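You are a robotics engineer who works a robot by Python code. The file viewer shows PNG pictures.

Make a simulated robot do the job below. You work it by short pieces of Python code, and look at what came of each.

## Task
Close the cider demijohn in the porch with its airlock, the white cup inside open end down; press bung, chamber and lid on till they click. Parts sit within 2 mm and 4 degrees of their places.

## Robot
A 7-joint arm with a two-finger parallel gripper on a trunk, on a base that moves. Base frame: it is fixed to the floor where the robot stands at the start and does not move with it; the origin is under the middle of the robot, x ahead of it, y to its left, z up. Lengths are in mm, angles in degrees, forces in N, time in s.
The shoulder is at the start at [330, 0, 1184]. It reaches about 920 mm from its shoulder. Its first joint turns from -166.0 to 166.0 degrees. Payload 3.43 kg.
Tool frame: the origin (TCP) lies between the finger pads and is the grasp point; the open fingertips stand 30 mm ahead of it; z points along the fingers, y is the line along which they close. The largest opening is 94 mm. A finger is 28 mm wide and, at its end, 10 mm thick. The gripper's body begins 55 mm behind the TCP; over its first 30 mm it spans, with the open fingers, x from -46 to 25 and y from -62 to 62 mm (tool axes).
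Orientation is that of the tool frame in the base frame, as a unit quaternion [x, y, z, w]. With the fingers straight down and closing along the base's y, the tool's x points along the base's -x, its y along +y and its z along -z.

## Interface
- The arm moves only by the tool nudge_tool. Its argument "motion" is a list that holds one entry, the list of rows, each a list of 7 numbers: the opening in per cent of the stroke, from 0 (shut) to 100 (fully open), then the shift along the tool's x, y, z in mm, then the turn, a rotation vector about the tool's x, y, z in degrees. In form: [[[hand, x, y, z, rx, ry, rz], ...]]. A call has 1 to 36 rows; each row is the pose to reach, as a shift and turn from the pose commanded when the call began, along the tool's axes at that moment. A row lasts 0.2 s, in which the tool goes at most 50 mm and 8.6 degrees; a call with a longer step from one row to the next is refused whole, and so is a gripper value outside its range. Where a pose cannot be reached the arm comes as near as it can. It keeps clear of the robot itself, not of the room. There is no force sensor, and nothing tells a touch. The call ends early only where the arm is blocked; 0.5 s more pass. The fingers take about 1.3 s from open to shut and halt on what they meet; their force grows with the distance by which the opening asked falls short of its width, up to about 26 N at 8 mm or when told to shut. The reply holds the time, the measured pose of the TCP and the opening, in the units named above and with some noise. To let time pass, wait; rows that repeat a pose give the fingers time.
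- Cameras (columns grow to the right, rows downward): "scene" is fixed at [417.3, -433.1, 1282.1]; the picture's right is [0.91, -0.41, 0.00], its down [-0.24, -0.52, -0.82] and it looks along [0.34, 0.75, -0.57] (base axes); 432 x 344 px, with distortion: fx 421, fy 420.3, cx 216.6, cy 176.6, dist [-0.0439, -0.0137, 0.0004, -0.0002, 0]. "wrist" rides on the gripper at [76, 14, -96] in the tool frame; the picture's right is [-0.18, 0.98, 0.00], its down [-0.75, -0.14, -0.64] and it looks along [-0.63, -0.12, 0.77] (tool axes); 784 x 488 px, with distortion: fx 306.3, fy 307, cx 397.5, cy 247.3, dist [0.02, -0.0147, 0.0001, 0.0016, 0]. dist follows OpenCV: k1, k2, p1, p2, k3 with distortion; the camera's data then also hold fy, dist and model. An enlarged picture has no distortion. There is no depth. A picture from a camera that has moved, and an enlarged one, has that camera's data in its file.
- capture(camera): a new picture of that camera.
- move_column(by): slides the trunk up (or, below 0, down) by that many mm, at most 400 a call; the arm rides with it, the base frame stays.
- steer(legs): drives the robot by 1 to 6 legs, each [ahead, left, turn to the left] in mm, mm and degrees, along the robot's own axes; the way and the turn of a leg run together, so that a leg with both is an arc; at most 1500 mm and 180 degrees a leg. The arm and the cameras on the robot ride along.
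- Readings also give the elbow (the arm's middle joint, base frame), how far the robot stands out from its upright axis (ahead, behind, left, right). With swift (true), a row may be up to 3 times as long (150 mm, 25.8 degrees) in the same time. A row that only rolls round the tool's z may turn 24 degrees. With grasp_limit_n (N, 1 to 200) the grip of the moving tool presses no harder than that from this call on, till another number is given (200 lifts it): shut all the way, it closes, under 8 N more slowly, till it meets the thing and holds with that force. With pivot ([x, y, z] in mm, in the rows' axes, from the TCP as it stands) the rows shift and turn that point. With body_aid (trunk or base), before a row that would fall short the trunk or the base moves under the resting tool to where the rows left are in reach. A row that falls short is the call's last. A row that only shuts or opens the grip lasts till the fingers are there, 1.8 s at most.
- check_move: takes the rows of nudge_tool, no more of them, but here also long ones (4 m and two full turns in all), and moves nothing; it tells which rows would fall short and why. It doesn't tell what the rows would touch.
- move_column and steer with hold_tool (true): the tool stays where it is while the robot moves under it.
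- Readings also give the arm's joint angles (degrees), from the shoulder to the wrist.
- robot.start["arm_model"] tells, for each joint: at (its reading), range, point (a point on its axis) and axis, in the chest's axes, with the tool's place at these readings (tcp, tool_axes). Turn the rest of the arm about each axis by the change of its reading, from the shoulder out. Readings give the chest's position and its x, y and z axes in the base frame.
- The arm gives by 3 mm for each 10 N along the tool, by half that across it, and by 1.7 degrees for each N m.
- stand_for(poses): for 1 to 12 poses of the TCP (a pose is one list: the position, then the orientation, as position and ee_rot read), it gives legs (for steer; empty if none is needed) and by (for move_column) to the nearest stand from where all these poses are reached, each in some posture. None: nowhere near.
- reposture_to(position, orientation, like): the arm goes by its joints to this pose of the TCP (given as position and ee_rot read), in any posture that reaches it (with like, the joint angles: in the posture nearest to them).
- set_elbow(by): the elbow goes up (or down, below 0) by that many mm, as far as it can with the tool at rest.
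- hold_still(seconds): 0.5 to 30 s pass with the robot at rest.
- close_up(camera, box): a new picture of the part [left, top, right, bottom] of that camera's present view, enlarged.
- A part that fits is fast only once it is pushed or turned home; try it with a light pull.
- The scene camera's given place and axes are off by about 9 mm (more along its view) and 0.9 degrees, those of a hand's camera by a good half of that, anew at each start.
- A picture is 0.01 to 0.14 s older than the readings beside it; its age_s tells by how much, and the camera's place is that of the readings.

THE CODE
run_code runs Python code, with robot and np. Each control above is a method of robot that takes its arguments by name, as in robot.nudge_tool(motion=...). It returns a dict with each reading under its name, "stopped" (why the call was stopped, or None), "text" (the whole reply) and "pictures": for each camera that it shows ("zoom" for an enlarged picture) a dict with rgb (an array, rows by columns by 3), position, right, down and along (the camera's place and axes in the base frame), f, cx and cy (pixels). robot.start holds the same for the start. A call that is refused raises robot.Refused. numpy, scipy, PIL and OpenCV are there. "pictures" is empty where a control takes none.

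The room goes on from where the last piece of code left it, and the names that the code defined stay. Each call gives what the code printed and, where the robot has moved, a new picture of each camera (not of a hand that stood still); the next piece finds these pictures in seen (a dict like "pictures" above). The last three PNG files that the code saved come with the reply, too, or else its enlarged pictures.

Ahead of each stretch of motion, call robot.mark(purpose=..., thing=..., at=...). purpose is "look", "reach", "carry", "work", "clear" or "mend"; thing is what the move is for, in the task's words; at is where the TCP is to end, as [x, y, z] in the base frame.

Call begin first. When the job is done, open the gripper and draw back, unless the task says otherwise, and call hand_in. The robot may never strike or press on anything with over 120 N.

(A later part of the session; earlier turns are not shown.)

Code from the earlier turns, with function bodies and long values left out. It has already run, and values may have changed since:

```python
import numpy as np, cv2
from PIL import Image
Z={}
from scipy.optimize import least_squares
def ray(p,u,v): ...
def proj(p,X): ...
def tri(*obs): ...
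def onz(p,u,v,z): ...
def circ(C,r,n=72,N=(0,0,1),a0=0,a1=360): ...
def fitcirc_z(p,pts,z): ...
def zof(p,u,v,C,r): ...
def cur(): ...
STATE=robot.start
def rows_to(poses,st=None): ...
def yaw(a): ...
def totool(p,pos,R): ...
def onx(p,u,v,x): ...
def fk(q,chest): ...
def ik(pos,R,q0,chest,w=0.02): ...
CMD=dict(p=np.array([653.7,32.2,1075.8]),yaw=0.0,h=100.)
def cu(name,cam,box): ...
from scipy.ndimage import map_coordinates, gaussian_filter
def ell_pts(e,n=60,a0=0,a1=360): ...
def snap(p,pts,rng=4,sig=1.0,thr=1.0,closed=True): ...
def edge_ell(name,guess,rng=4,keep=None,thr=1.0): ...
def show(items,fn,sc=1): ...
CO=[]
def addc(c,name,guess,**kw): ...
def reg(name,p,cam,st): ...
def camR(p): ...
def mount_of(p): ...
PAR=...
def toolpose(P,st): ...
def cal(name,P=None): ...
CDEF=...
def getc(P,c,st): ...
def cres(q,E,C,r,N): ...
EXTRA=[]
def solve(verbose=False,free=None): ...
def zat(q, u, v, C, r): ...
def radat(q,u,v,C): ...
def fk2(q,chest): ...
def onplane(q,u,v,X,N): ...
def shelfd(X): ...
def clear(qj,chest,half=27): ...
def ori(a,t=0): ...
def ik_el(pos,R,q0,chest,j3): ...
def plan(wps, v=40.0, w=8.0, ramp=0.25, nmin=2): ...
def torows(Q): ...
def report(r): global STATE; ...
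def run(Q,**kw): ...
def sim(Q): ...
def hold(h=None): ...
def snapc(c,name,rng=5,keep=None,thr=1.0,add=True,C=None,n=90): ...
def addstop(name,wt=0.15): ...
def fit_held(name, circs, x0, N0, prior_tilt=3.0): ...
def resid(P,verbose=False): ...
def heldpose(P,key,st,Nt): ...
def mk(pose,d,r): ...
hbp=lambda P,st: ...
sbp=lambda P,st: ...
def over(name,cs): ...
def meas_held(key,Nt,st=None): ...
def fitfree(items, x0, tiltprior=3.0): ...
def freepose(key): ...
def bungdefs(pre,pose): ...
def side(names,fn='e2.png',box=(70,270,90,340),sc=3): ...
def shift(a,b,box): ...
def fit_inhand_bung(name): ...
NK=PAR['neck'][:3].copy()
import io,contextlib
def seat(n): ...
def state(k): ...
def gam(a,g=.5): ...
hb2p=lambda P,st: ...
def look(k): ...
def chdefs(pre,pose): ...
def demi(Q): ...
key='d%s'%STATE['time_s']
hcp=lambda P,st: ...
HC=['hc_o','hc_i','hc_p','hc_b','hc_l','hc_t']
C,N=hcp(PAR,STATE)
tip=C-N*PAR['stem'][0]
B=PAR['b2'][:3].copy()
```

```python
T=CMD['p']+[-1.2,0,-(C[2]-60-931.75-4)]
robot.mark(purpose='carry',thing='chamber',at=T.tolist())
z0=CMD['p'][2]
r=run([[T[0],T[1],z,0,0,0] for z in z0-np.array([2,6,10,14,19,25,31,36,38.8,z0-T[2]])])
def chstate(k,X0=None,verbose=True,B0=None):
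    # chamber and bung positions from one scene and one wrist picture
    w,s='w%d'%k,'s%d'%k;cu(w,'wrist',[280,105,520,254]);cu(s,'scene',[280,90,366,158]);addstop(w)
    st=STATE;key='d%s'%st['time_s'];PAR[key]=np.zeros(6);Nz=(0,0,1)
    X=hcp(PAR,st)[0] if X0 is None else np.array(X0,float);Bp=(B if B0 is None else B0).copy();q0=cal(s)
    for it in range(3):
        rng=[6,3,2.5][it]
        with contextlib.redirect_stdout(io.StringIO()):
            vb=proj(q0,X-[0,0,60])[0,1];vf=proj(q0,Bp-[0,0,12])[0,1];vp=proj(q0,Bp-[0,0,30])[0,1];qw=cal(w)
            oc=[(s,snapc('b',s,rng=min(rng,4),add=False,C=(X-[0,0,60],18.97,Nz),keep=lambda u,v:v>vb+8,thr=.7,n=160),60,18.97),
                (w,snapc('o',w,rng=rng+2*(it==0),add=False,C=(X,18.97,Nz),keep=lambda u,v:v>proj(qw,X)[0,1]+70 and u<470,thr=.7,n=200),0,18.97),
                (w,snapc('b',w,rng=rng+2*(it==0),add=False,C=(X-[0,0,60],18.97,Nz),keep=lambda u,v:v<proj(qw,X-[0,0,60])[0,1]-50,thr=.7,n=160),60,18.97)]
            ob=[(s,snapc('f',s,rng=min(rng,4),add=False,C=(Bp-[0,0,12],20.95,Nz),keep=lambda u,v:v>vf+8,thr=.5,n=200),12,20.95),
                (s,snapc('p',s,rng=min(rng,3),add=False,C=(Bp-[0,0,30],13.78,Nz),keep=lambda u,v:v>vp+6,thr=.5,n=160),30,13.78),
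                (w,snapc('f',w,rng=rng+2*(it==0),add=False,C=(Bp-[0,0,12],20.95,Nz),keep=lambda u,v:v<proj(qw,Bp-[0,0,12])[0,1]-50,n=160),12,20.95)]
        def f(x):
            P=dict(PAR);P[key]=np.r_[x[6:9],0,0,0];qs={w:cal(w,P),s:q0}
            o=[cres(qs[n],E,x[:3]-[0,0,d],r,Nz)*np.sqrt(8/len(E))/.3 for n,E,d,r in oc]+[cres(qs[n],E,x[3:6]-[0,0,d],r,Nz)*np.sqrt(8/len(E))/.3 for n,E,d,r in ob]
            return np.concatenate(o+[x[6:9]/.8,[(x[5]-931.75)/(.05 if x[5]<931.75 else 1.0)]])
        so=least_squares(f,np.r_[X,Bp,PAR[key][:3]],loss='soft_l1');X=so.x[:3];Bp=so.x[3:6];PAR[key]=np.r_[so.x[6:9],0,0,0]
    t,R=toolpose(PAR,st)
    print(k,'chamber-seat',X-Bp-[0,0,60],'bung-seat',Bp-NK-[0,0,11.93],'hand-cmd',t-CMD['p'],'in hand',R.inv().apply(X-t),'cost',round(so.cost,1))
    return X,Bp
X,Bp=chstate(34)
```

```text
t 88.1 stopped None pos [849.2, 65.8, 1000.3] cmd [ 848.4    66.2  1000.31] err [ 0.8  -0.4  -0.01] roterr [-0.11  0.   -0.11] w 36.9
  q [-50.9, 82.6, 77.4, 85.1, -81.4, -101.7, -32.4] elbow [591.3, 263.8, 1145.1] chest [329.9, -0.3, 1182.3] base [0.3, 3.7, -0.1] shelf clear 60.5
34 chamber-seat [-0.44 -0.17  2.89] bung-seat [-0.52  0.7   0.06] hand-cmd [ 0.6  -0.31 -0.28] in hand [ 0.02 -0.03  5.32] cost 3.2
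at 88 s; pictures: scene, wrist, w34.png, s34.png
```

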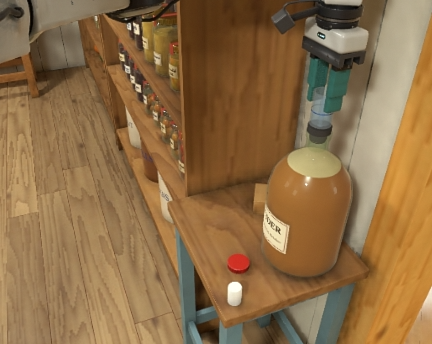

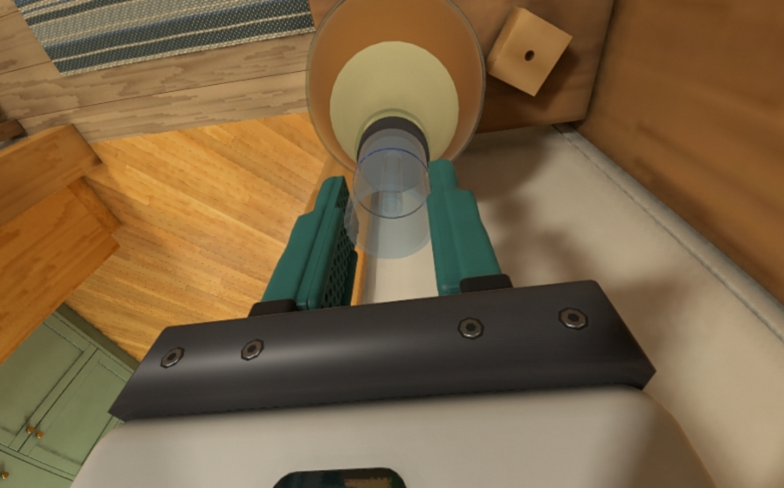

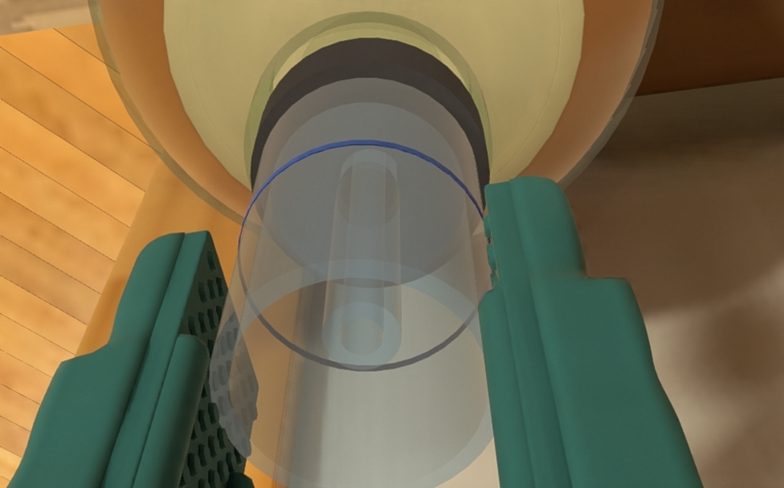

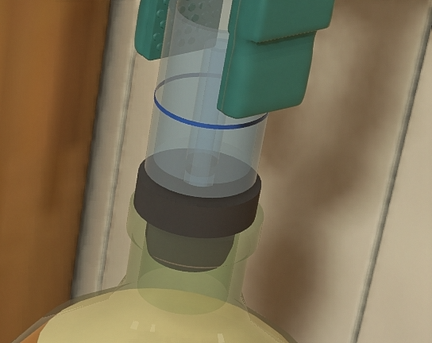

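```python
cu('s34c','scene',[284,105,356,162]);print(seat('s34c'))
xy=(CMD['p'][:2]+[0.9,-0.5]).tolist();zn=CMD['p'][2]-3.2
robot.mark(purpose='work',thing='chamber',at=[*xy,zn-1])
r=run([[*xy,z,0,0,0] for z in(zn+2.5,zn+1.2,zn,zn-.7,zn-1)])
X,Bp=chstate(35,B0=Bp)
```

```text
(array([-0.59,  0.57]), np.float64(0.06))
t 89.2 stopped None pos [850.9, 64.9, 997.7] cmd [849.3   65.7  996.11] err [ 1.6  -0.8   1.59] roterr [-0.11  0.11 -0.23] w 36.9
  q [-50.7, 82.4, 77.5, 84.8, -81.2, -101.7, -32.3] elbow [591.1, 264.1, 1141.4] chest [329.8, -0.3, 1182.3] base [0.3, 3.7, -0.1] shelf clear 60.8
35 chamber-seat [ 0.05 -0.21  0.99] bung-seat [-0.18 -0.02 -0.01] hand-cmd [ 0.66 -0.57  1.86] in hand [ 0.13 -0.03  5.23] cost 3.7
at 89 s; pictures: scene, wrist, s34c.png, w35.png, s35.png
```

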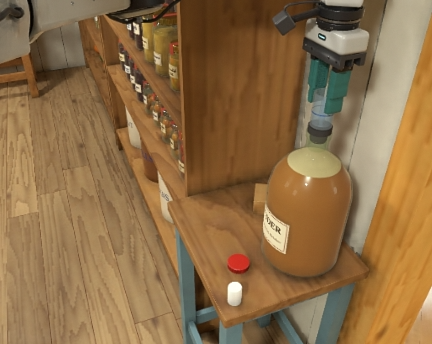

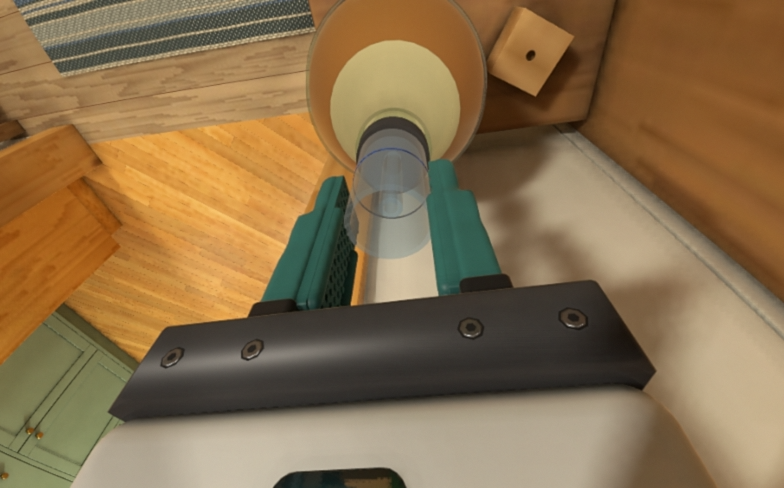

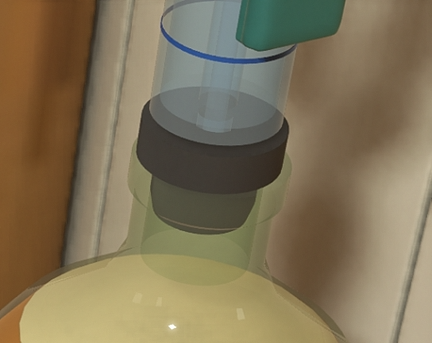

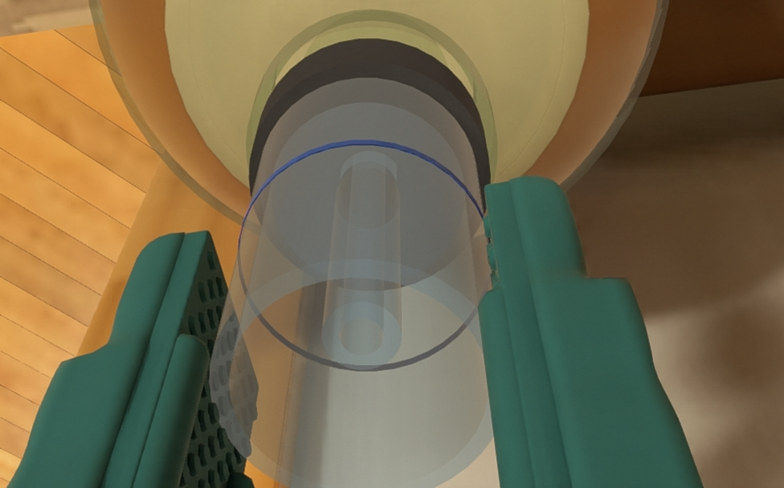

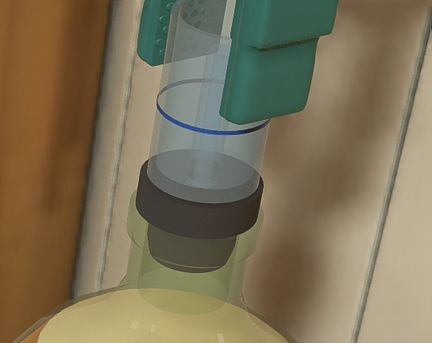

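```python
z0=CMD['p'][2]
robot.mark(purpose='work',thing='chamber',at=[*xy,z0-5.6])
r=run([[*xy,z,0,0,0] for z in z0-np.array([1.2,2.6,4,5.2,5.6,5.6])])
X,Bp=chstate(36,B0=Bp)
side(['s35','s36'],box=(60,290,110,310),sc=4)
```

```text
t 90.5 stopped None pos [850.3, 66.4, 997.2] cmd [849.3   65.7  990.51] err [1.   0.7  6.69] roterr [ 0.   -0.23 -0.11] w 36.9
  q [-50.8, 82.2, 77.4, 85.1, -80.9, -101.5, -32.3] elbow [593.1, 261.5, 1142.3] chest [329.6, -0.2, 1182.5] base [0.3, 3.7, -0.1] shelf clear 61.0
36 chamber-seat [-0.12 -0.03  0.05] bung-seat [ 0.06  0.21 -0.01] hand-cmd [ 0.31 -0.18  6.83] in hand [-0.26 -0.02  5.54] cost 6.1
at 91 s; pictures: scene, wrist, w36.png, s36.png, e2.png
```

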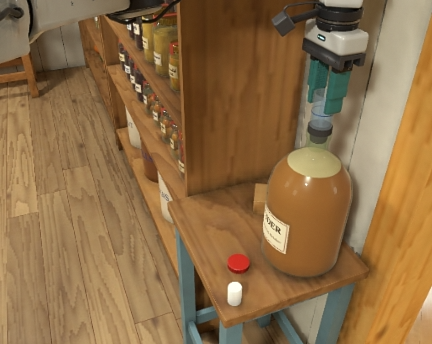

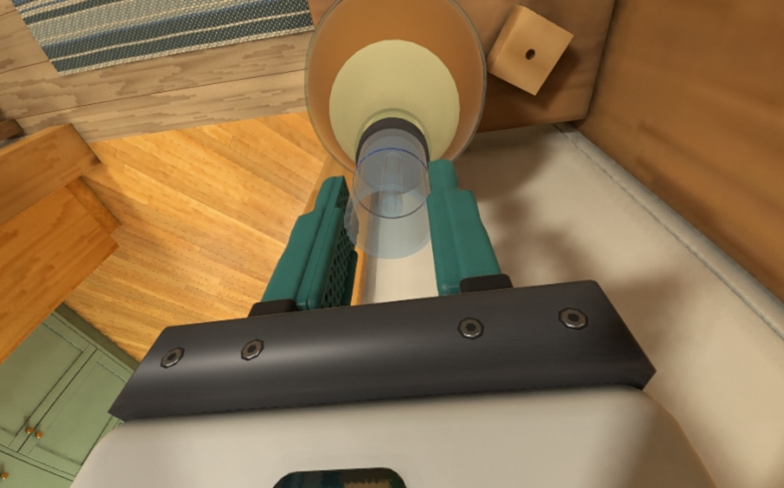

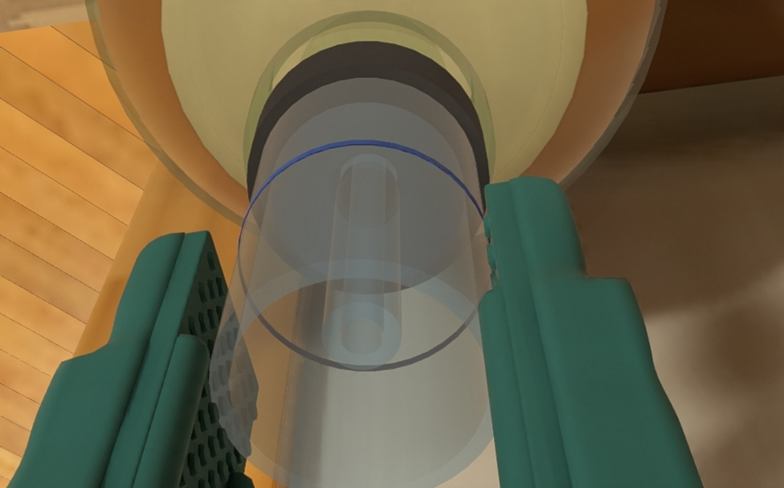

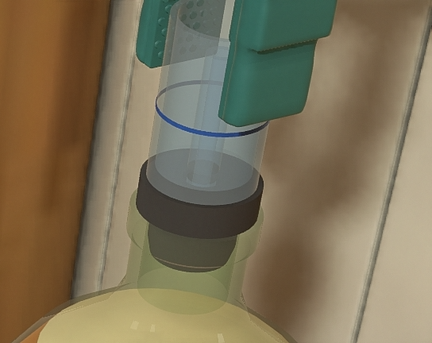

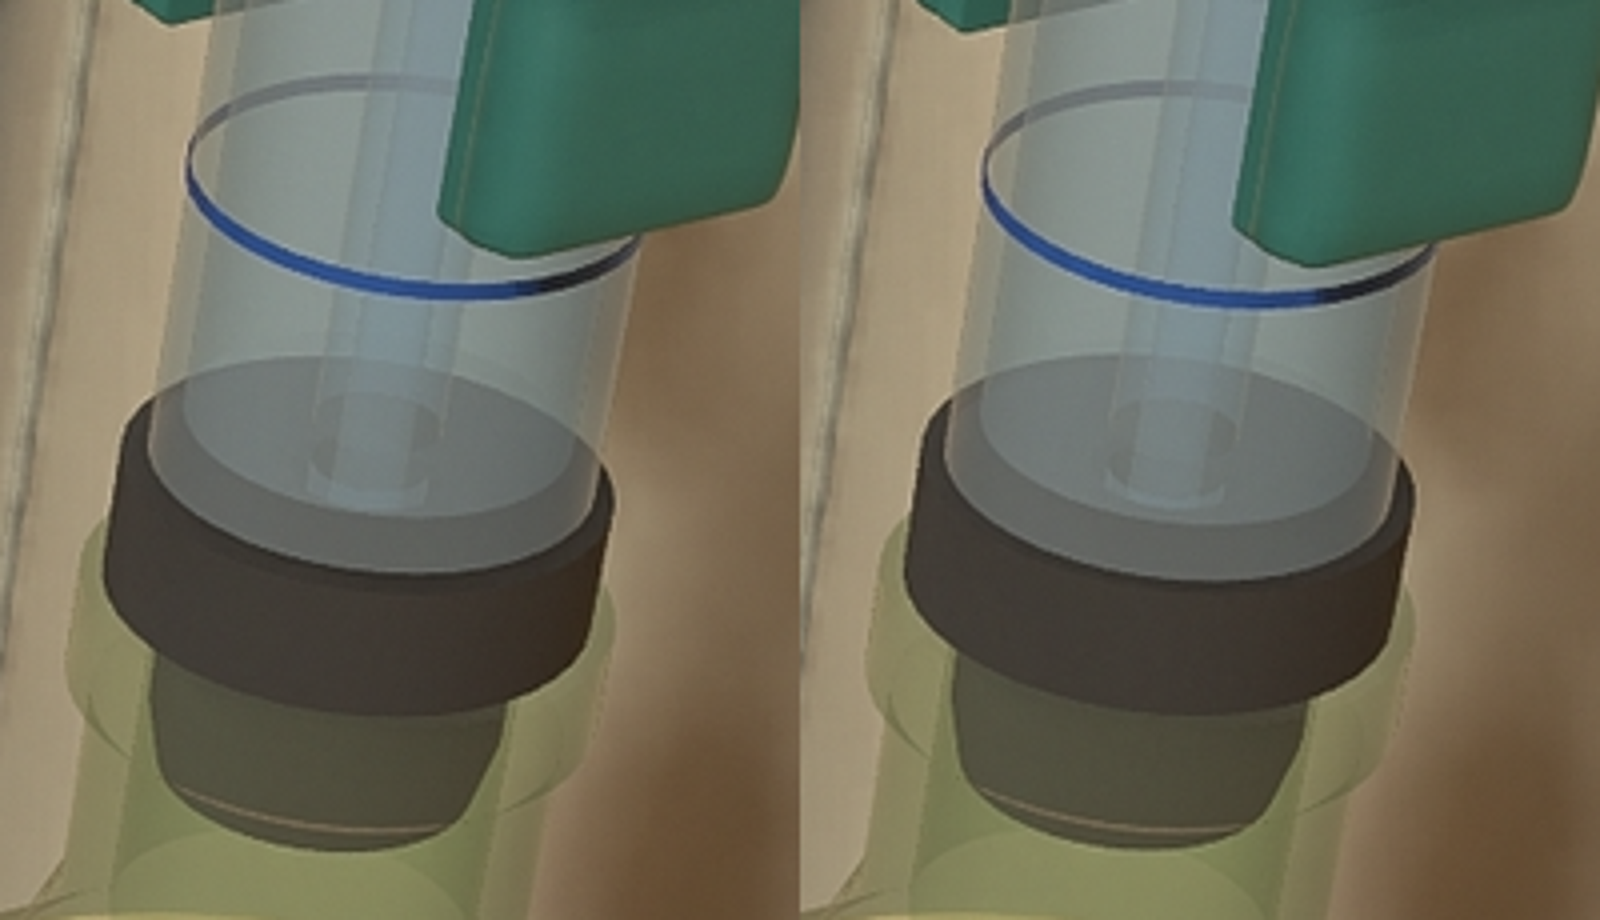

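```python
robot.mark(purpose='work',thing='chamber',at=[*xy,999.2])
r=run([[*xy,z,0,0,0] for z in(992,994,995.6,996.8,997.7,998.4,998.9,999.2)])
X,Bp=chstate(37,B0=Bp)
side(['s36','s37'],box=(60,290,110,310),sc=4)
print('blue line',shift('s36','s37',(150,100,215,140)),'plug',shift('s36','s37',(140,232,240,280)))
```

```text
t 92.2 stopped None pos [850.5, 66.5, 999.3] cmd [849.3  65.7 999.2] err [1.2 0.8 0.1] roterr [ 0.    0.11 -0.23] w 36.9
  q [-50.7, 82.2, 77.3, 84.9, -81.1, -101.8, -32.3] elbow [591.0, 261.3, 1142.6] chest [329.9, -0.3, 1182.3] base [0.3, 3.7, -0.1] shelf clear 60.9
37 chamber-seat [-0.06  0.04  0.1 ] bung-seat [0.37 0.18 0.51] hand-cmd [ 1.17 -0.15 -1.67] in hand [ 0.2  -0.    5.17] cost 5.7
blue line (array([ 1.18, -2.13]), 0.98) plug (array([ 0.78, -1.25]), 0.97)
at 92 s; pictures: scene, wrist, w37.png, s37.png, e2.png
```

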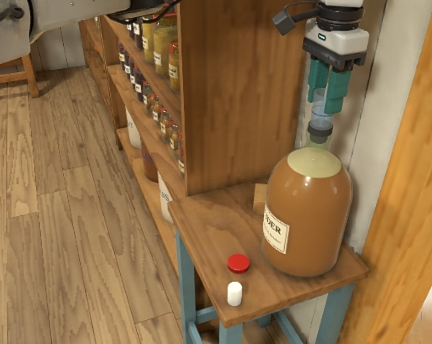

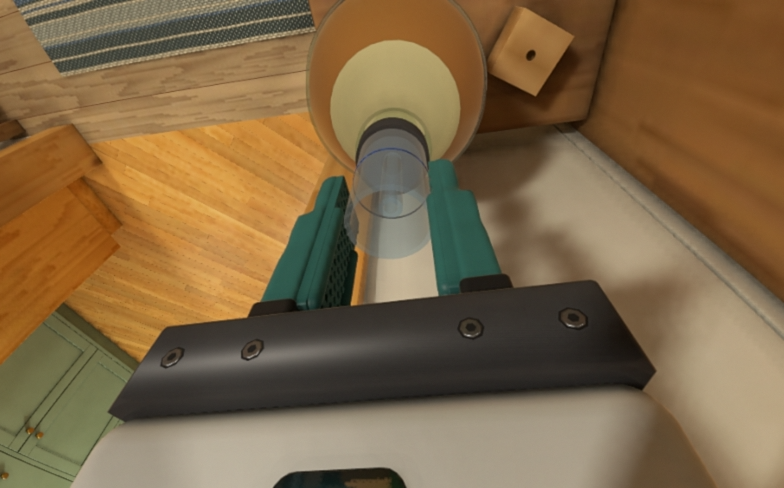

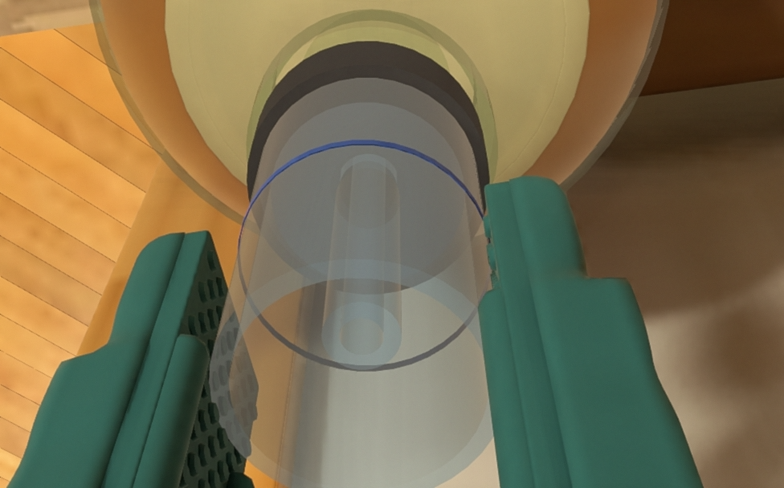

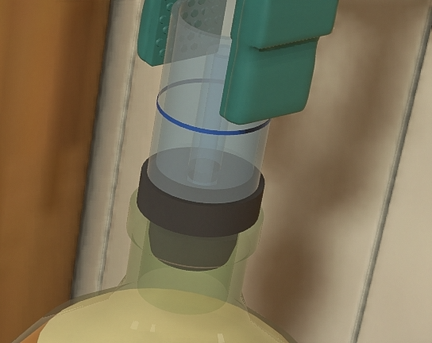

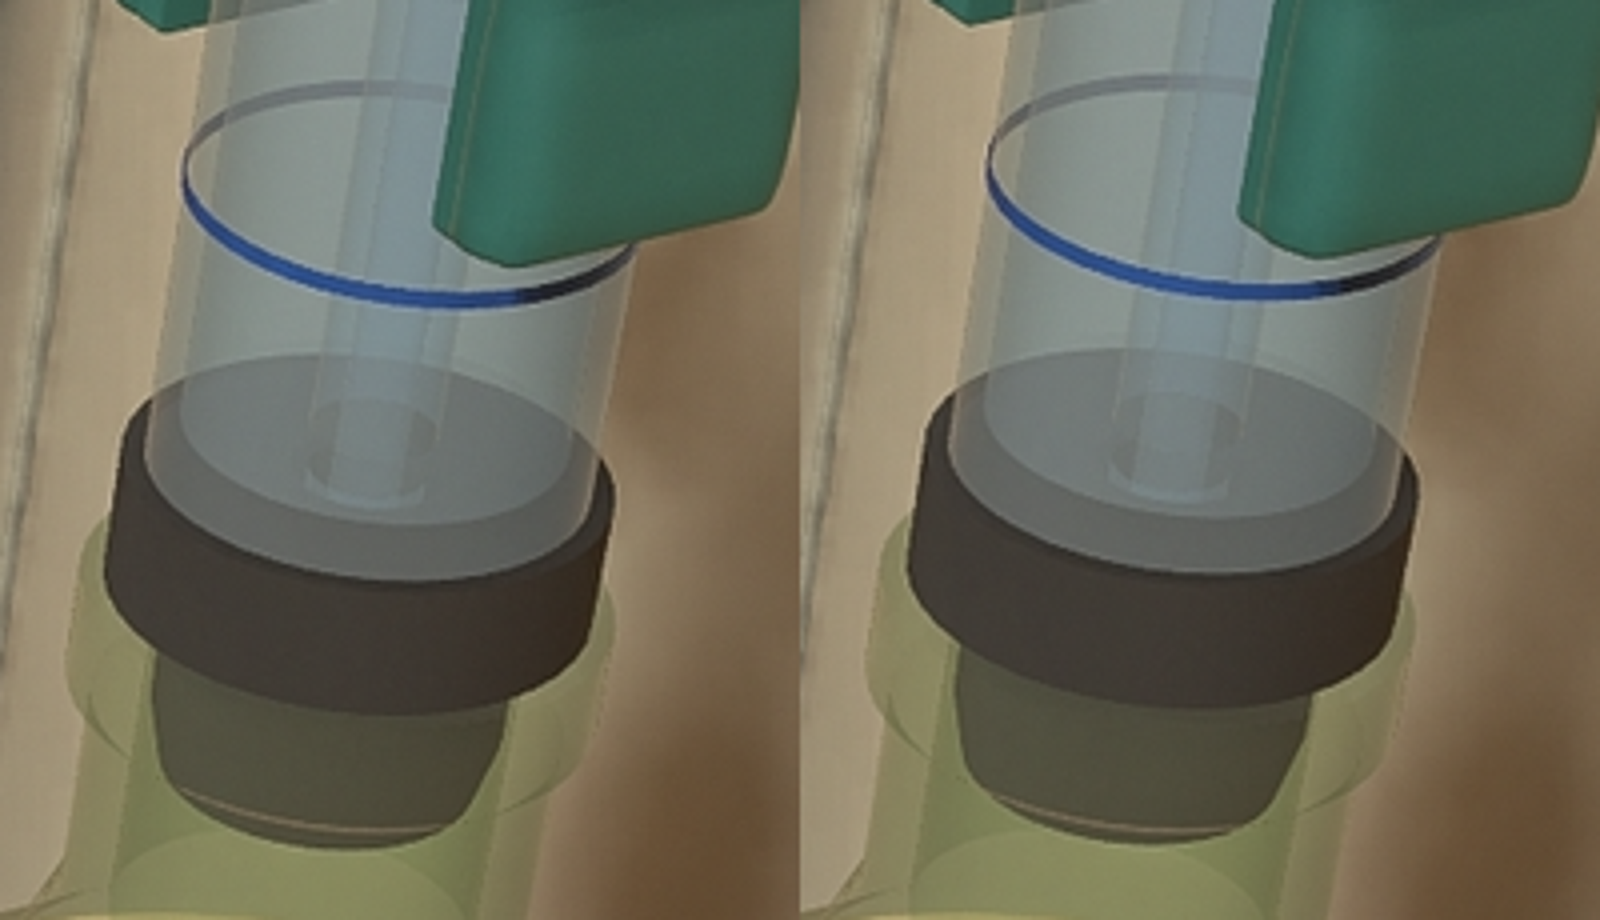

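```python
robot.mark(purpose='work',thing='chamber',at=[*xy,1001.5])
r=run([[*xy,z,0,0,0] for z in(999.7,1000.3,1000.9,1001.5,1001.5)])
X,Bp=chstate(38,B0=Bp+[0,0,1])
side(['s37','s38'],box=(60,290,110,310),sc=4)
print('blue line',shift('s36','s38',(150,100,215,140)),'flange',shift('s36','s38',(128,185,200,240)))
```

```text
t 93.6 stopped None pos [849.4, 66.4, 1001.7] cmd [ 849.3   65.7 1001.5] err [0.1 0.7 0.2] roterr [ 0.    0.   -0.23] w 36.9
  q [-50.7, 82.5, 77.0, 85.0, -81.3, -102.1, -32.3] elbow [590.9, 263.0, 1142.9] chest [329.9, -0.3, 1182.3] base [0.3, 3.7, -0.1] shelf clear 60.8
38 chamber-seat [-0.14  0.01  0.33] bung-seat [1.08 1.63 2.74] hand-cmd [ 1.7   1.23 -1.43] in hand [0.11 0.02 5.24] cost 62.2
blue line (array([  1.39, -11.21]), 0.967) flange (array([  1.09, -10.28]), 0.968)
at 94 s; pictures: scene, wrist, w38.png, s38.png, e2.png
```

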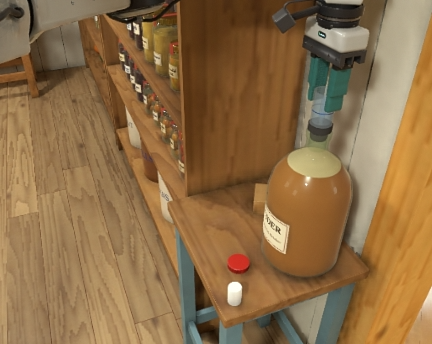

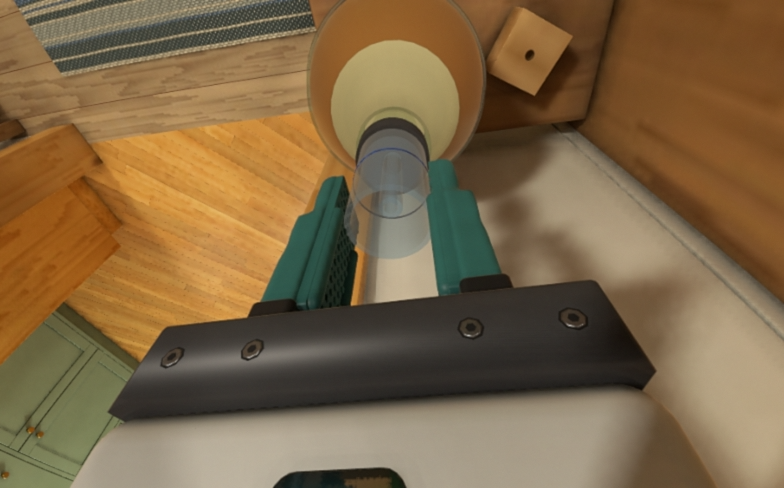

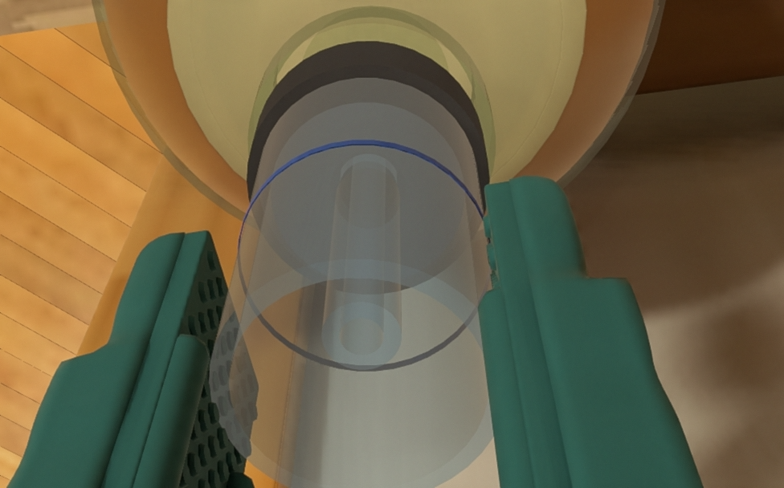

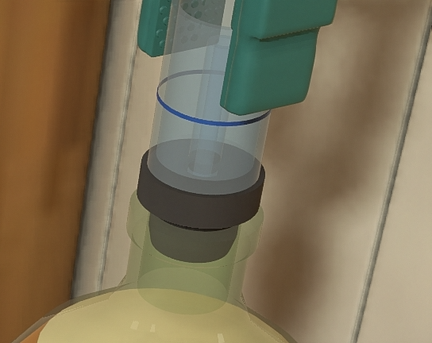

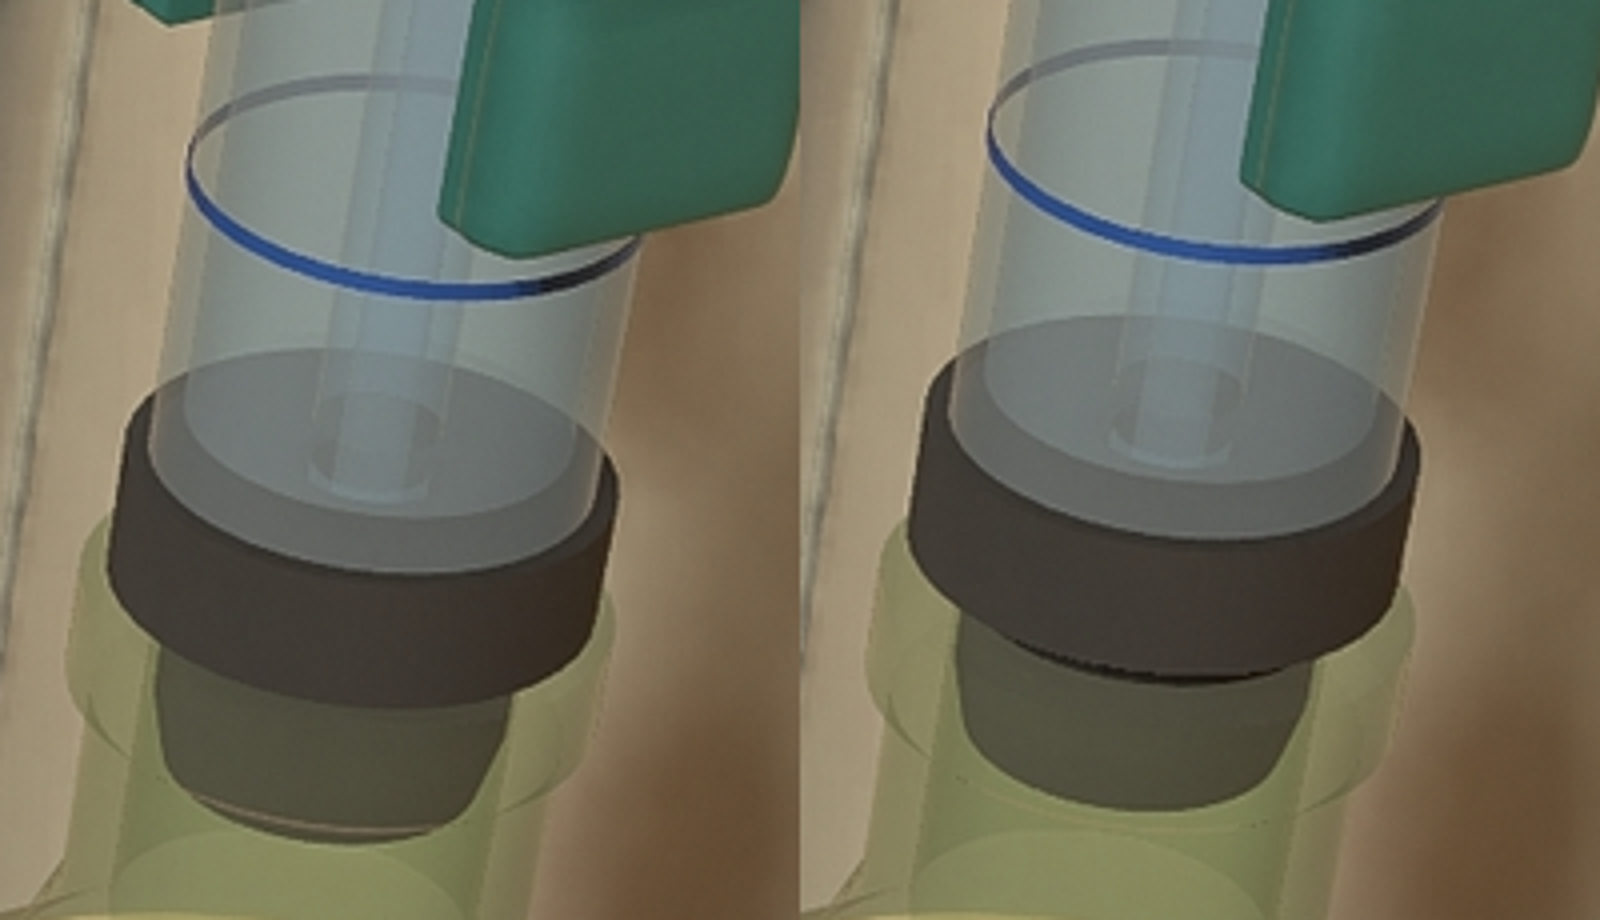

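```python
def disp(k,ref=36):
    sw=shift('w%d'%ref,'w%d'%k,(315,3,425,24)) if False else None
    # neck lip's lower ring in the wrist picture, found by edge fit; bung flange in the scene picture
    s=shift('s%d'%ref,'s%d'%k,(128,190,200,240))[0]
    def ring(n):
        im=Z[n]['rgb'].astype(float);out=[]
        for u in range(300,445,6):
            col=gaussian_filter(im[:, u-1:u+2].mean(1),(0.8,0));vb=None
            g=col[:-2,:2].mean(1)-col[2:,:2].mean(1);v=np.arange(1,len(g)+1)
            vmax=int(np.argmax(g[:90]))-12
            i=int(np.argmax(g[:max(vmax,4)]));i=max(i,1);out.append((u,v[i]+.5*(g[i-1]-g[i+1])/(g[i-1]-2*g[i]+g[i+1])))
        o=np.array(out);c=np.polyfit(o[:,0]-370,o[:,1],2)
        for _ in range(3):
            e=np.abs(np.polyval(c,o[:,0]-370)-o[:,1]);m=e<max(.5,2*np.median(e));c=np.polyfit(o[m,0]-370,o[m,1],2)
        u=-c[1]/2/c[0];return np.array([370+u,np.polyval(c,u)])
    a,b=ring('w%d'%ref),ring('w%d'%k);w=b-a
    Pw=NK+[-22.5,3,-12];Ps=NK+[-15,-10,3];qw,qs=cal('w%d'%ref),cal('s%d'%ref)
    J=np.zeros((4,3))
    for i in range(3):
        e=np.eye(3)[i];J[:2,i]=proj(qw,Pw-e)[0]-proj(qw,Pw)[0];J[2:,i]=proj(qs,Ps+e)[0]-proj(qs,Ps)[0]
    W=np.diag([1/.6,1/.25,1/.15,1/.15]);d=np.linalg.lstsq(W@J,W@np.r_[w,s],rcond=None)[0]
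    return d,np.r_[w,s]-J@d,a,b
for k in(34,35,37,38):print(k,disp(k))
robot.mark(purpose='mend',thing='bung',at=[*xy,996.8])
r=run([[*xy,z,0,0,0] for z in(1000.6,999.4,998.3,997.4,996.8,996.8)])
X,Bp=chstate(39);print(disp(39))
side(['s36','s39'],box=(60,290,110,310),sc=4)
```

```text
34 (array([-0.26,  0.62,  0.19]), array([ 1.85, -0.8 , -0.62,  0.09]), array([368.42,   9.81]), array([367.17,  10.86]))
35 (array([-0.21, -0.14,  0.79]), array([ 1.42, -0.61, -0.48,  0.07]), array([368.42,   9.81]), array([370.95,   8.97]))
37 (array([-0.18, -0.45,  0.96]), array([ 0.04, -0.02, -0.01,  0.  ]), array([368.42,   9.81]), array([371.3 ,   8.77]))
38 (array([-0.56, -0.29,  4.33]), array([-0.25,  0.11,  0.08, -0.01]), array([368.42,   9.81]), array([370.92,   5.56]))
t 94.9 stopped None pos [850.5, 65.5, 997.7] cmd [849.3  65.7 996.8] err [ 1.2 -0.2  0.9] roterr [-0.23 -0.23 -0.23] w 36.9
  q [-50.8, 82.0, 77.2, 85.0, -80.8, -101.7, -32.2] elbow [591.3, 261.3, 1139.6] chest [329.8, -0.4, 1182.4] base [0.3, 3.7, -0.1] shelf clear 61.0
39 chamber-seat [-0.07  0.11  0.02] bung-seat [ 0.14 -0.03  0.05] hand-cmd [ 0.52 -0.14  0.51] in hand [-0.18 -0.15  5.49] cost 7.7
(array([ 0.05, -0.17,  0.17]), array([-0.06,  0.03,  0.02, -0.  ]), array([368.42,   9.81]), array([369.28,   9.1 ]))
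at 95 s; pictures: scene, wrist, w39.png, s39.png, e2.png
```

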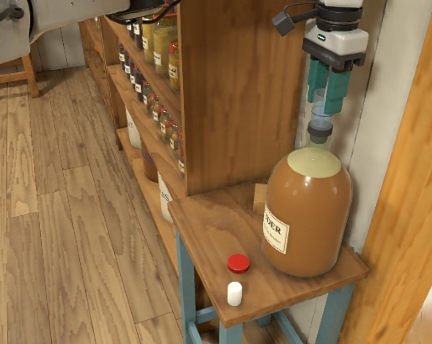

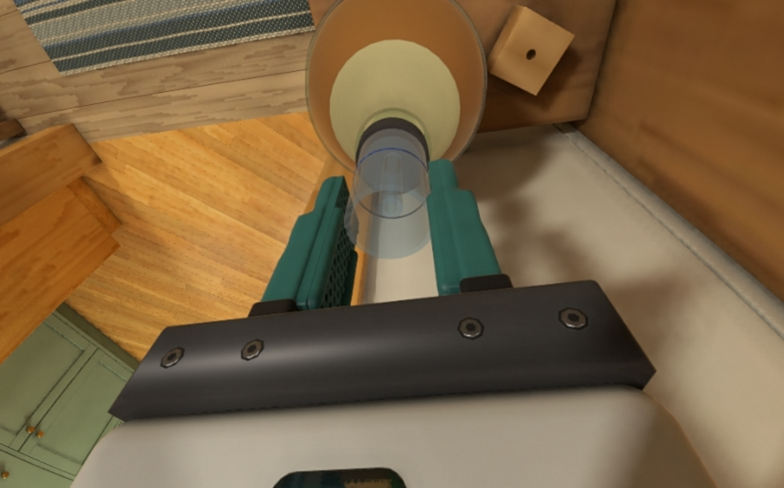

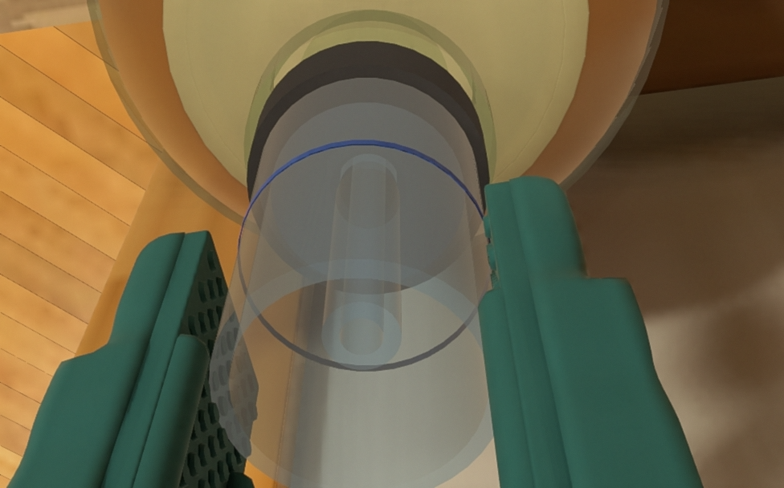

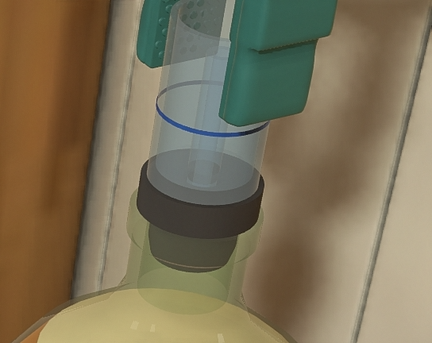

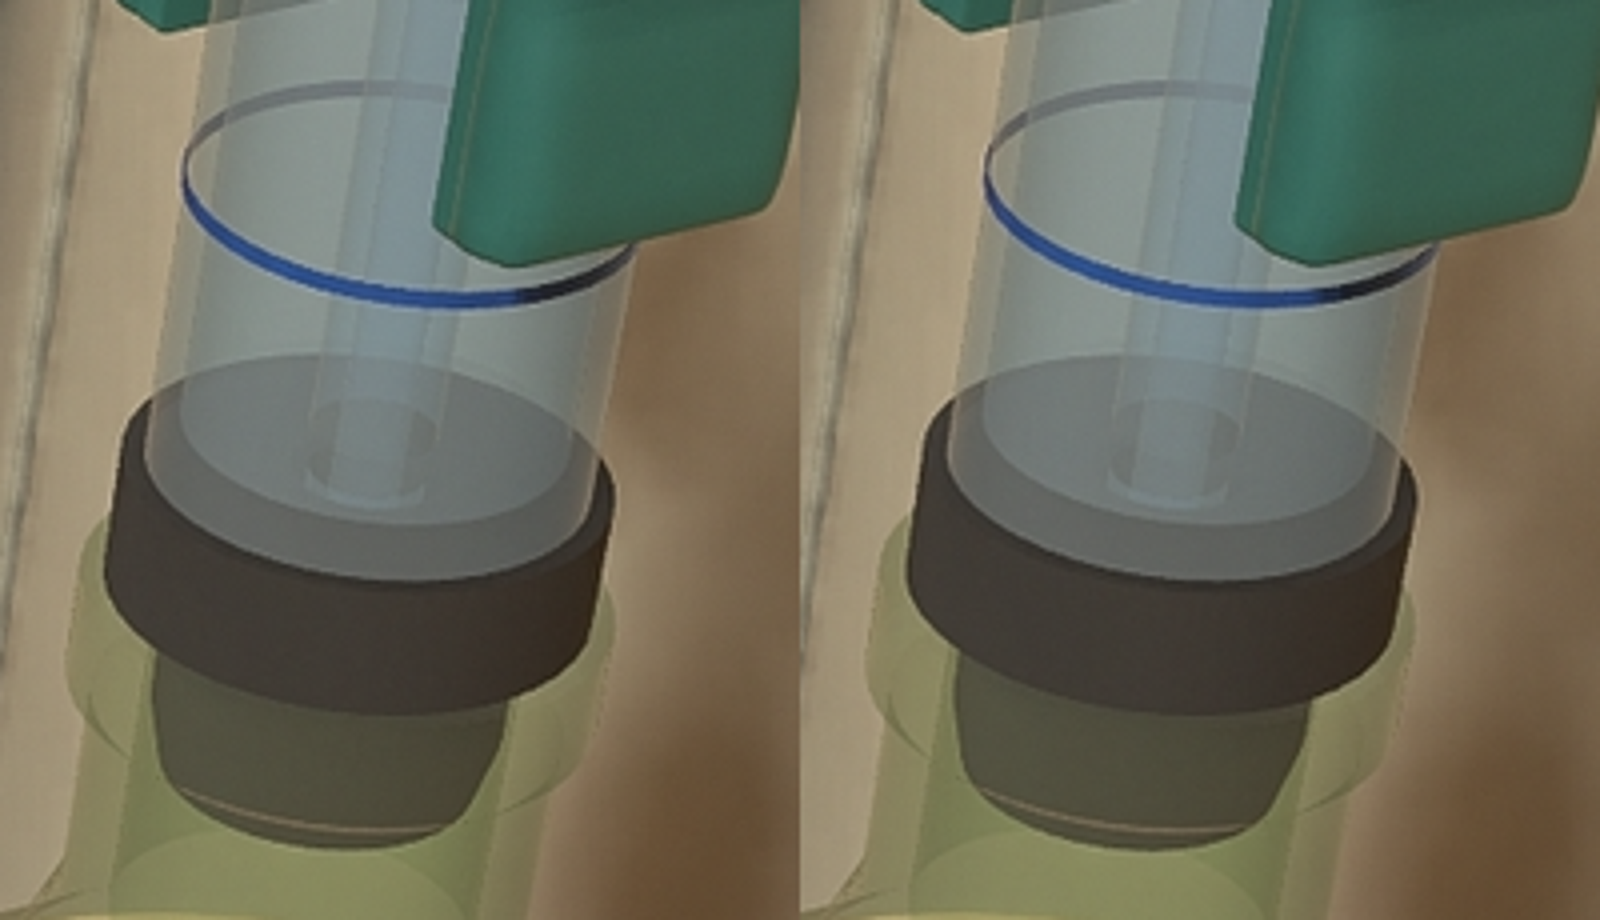

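```python
robot.mark(purpose='mend',thing='bung',at=[*xy,1000.6])
rows=[[*xy,z,0,0,0] for z in(998.5,1001,1003.3,1003.3,1002,1000.6,1000.6)]+[[*xy,1000.6,0,0,48]]
r=run(rows)
cu('w40','wrist',[280,105,520,254]);cu('s40','scene',[280,90,366,158]);addstop('w40')
print('flange',shift('s36','s40',(128,190,200,240)),'blue',shift('s36','s40',(150,100,215,140)))
side(['s39','s40'],box=(60,290,110,310),sc=4)
```

```text
t 97.0 stopped None pos [849.8, 65.3, 1000.9] cmd [ 849.3   65.7 1000.6] err [ 0.5 -0.4  0.3] roterr [-0.11  0.11 -0.11] w 45.1
  q [-50.7, 82.2, 76.9, 85.0, -81.0, -102.2, -32.2] elbow [592.2, 262.4, 1142.6] chest [329.9, -0.3, 1182.3] base [0.3, 3.7, -0.1] shelf clear 60.9
flange (array([-2.5 ,  0.14]), 0.974) blue (array([-1.75, -0.26]), 0.965)
at 97 s; pictures: scene, wrist, w40.png, s40.png, e2.png
```

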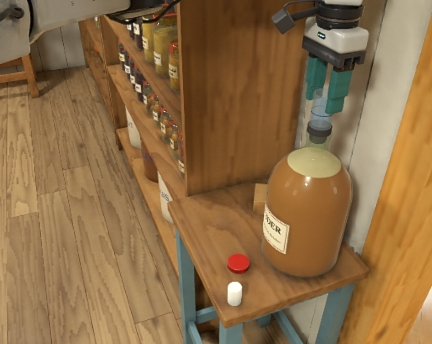

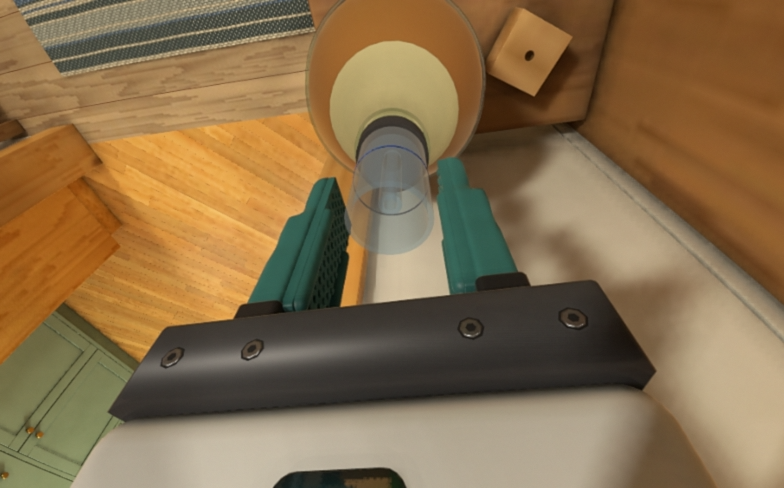

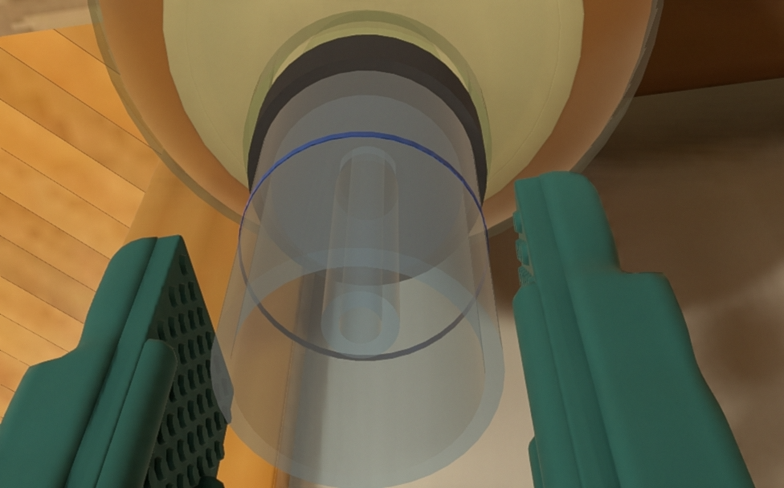

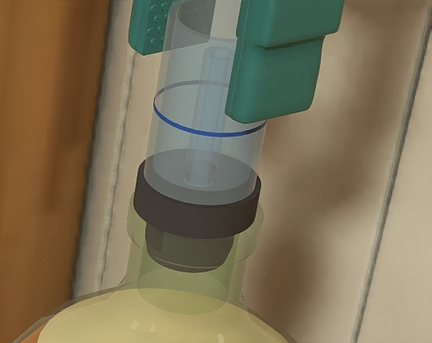

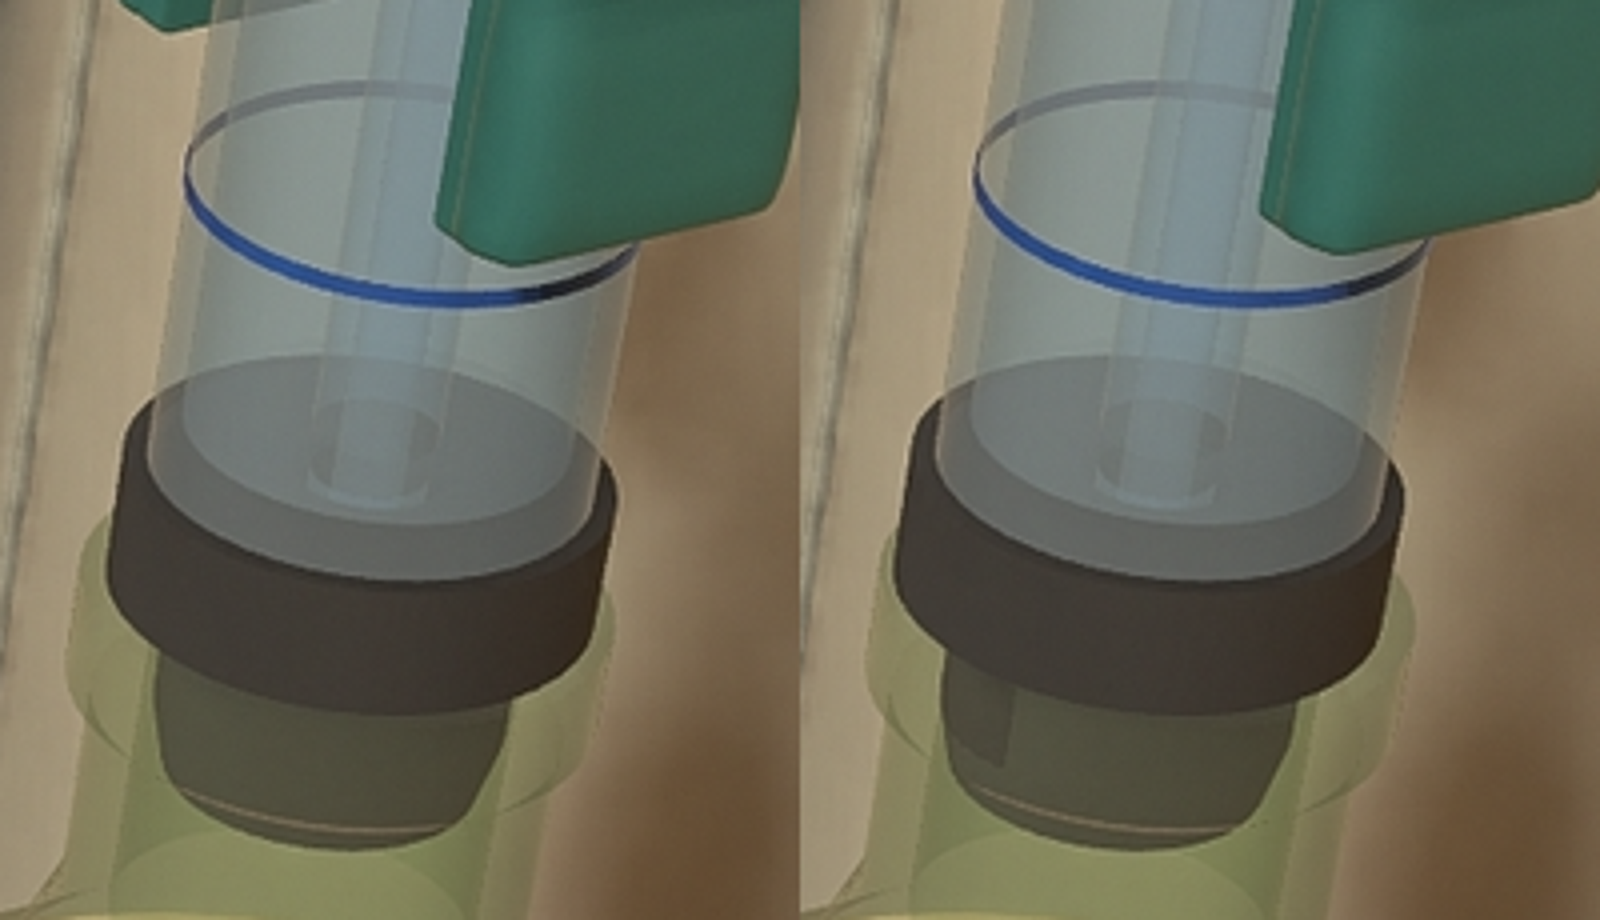

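```python
robot.mark(purpose='mend',thing='bung',at=[849.2,65.7,954.2])
rows=[[848.6,66.1,z,0,0,53] for z in(996,985,972,961,955.5,954.2)]+[[848.6,66.1,954.2,0,0,0]]
r=run(rows,grasp_limit_n=3)
cu('s41','scene',[284,105,356,162]);cu('w41','wrist',[260,110,540,284]);addstop('w41');print(seat('s41'))
Q=plan([([849.2,65.7,954.4],95,0,0)],w=8)
Q[:,:3]=[849.2,65.7,954.4]
r=run(Q)
cu('s42','scene',[284,105,356,162]);cu('w42','wrist',[260,110,540,284]);addstop('w42');print(seat('s42'),shift('s9','s42',(145,185,215,245)))
side(['s41','s42'])
```

```text
t 100.2 stopped None pos [849.0, 66.5, 953.4] cmd [848.6  66.1 954.2] err [ 0.4  0.4 -0.8] roterr [-0.23  0.11 -0.23] w 38.7
  q [-51.5, 78.8, 80.2, 85.3, -78.1, -98.6, -31.8] elbow [587.9, 262.0, 1113.7] chest [330.4, 0.1, 1182.1] base [0.3, 3.7, -0.1] shelf clear 62.7
(array([-0.9 ,  0.49]), np.float64(0.06))
t 103.7 stopped None pos [850.4, 64.7, 954.4] cmd [849.2  65.7 954.4] err [ 1.2 -1.   0. ] roterr [-0.24 -0.09 -0.22] w 41.5
  q [-51.0, 77.1, 77.8, 85.1, -76.0, -100.5, -126.3] elbow [587.5, 259.7, 1106.0] chest [330.5, 0.0, 1181.6] base [0.3, 3.7, -0.1] shelf clear 64.9
(array([0.23, 0.36]), np.float64(0.08)) (array([ 0.13, -0.83]), 0.974)
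at 104 s; pictures: scene, wrist, s42.png, w42.png, e2.png
```

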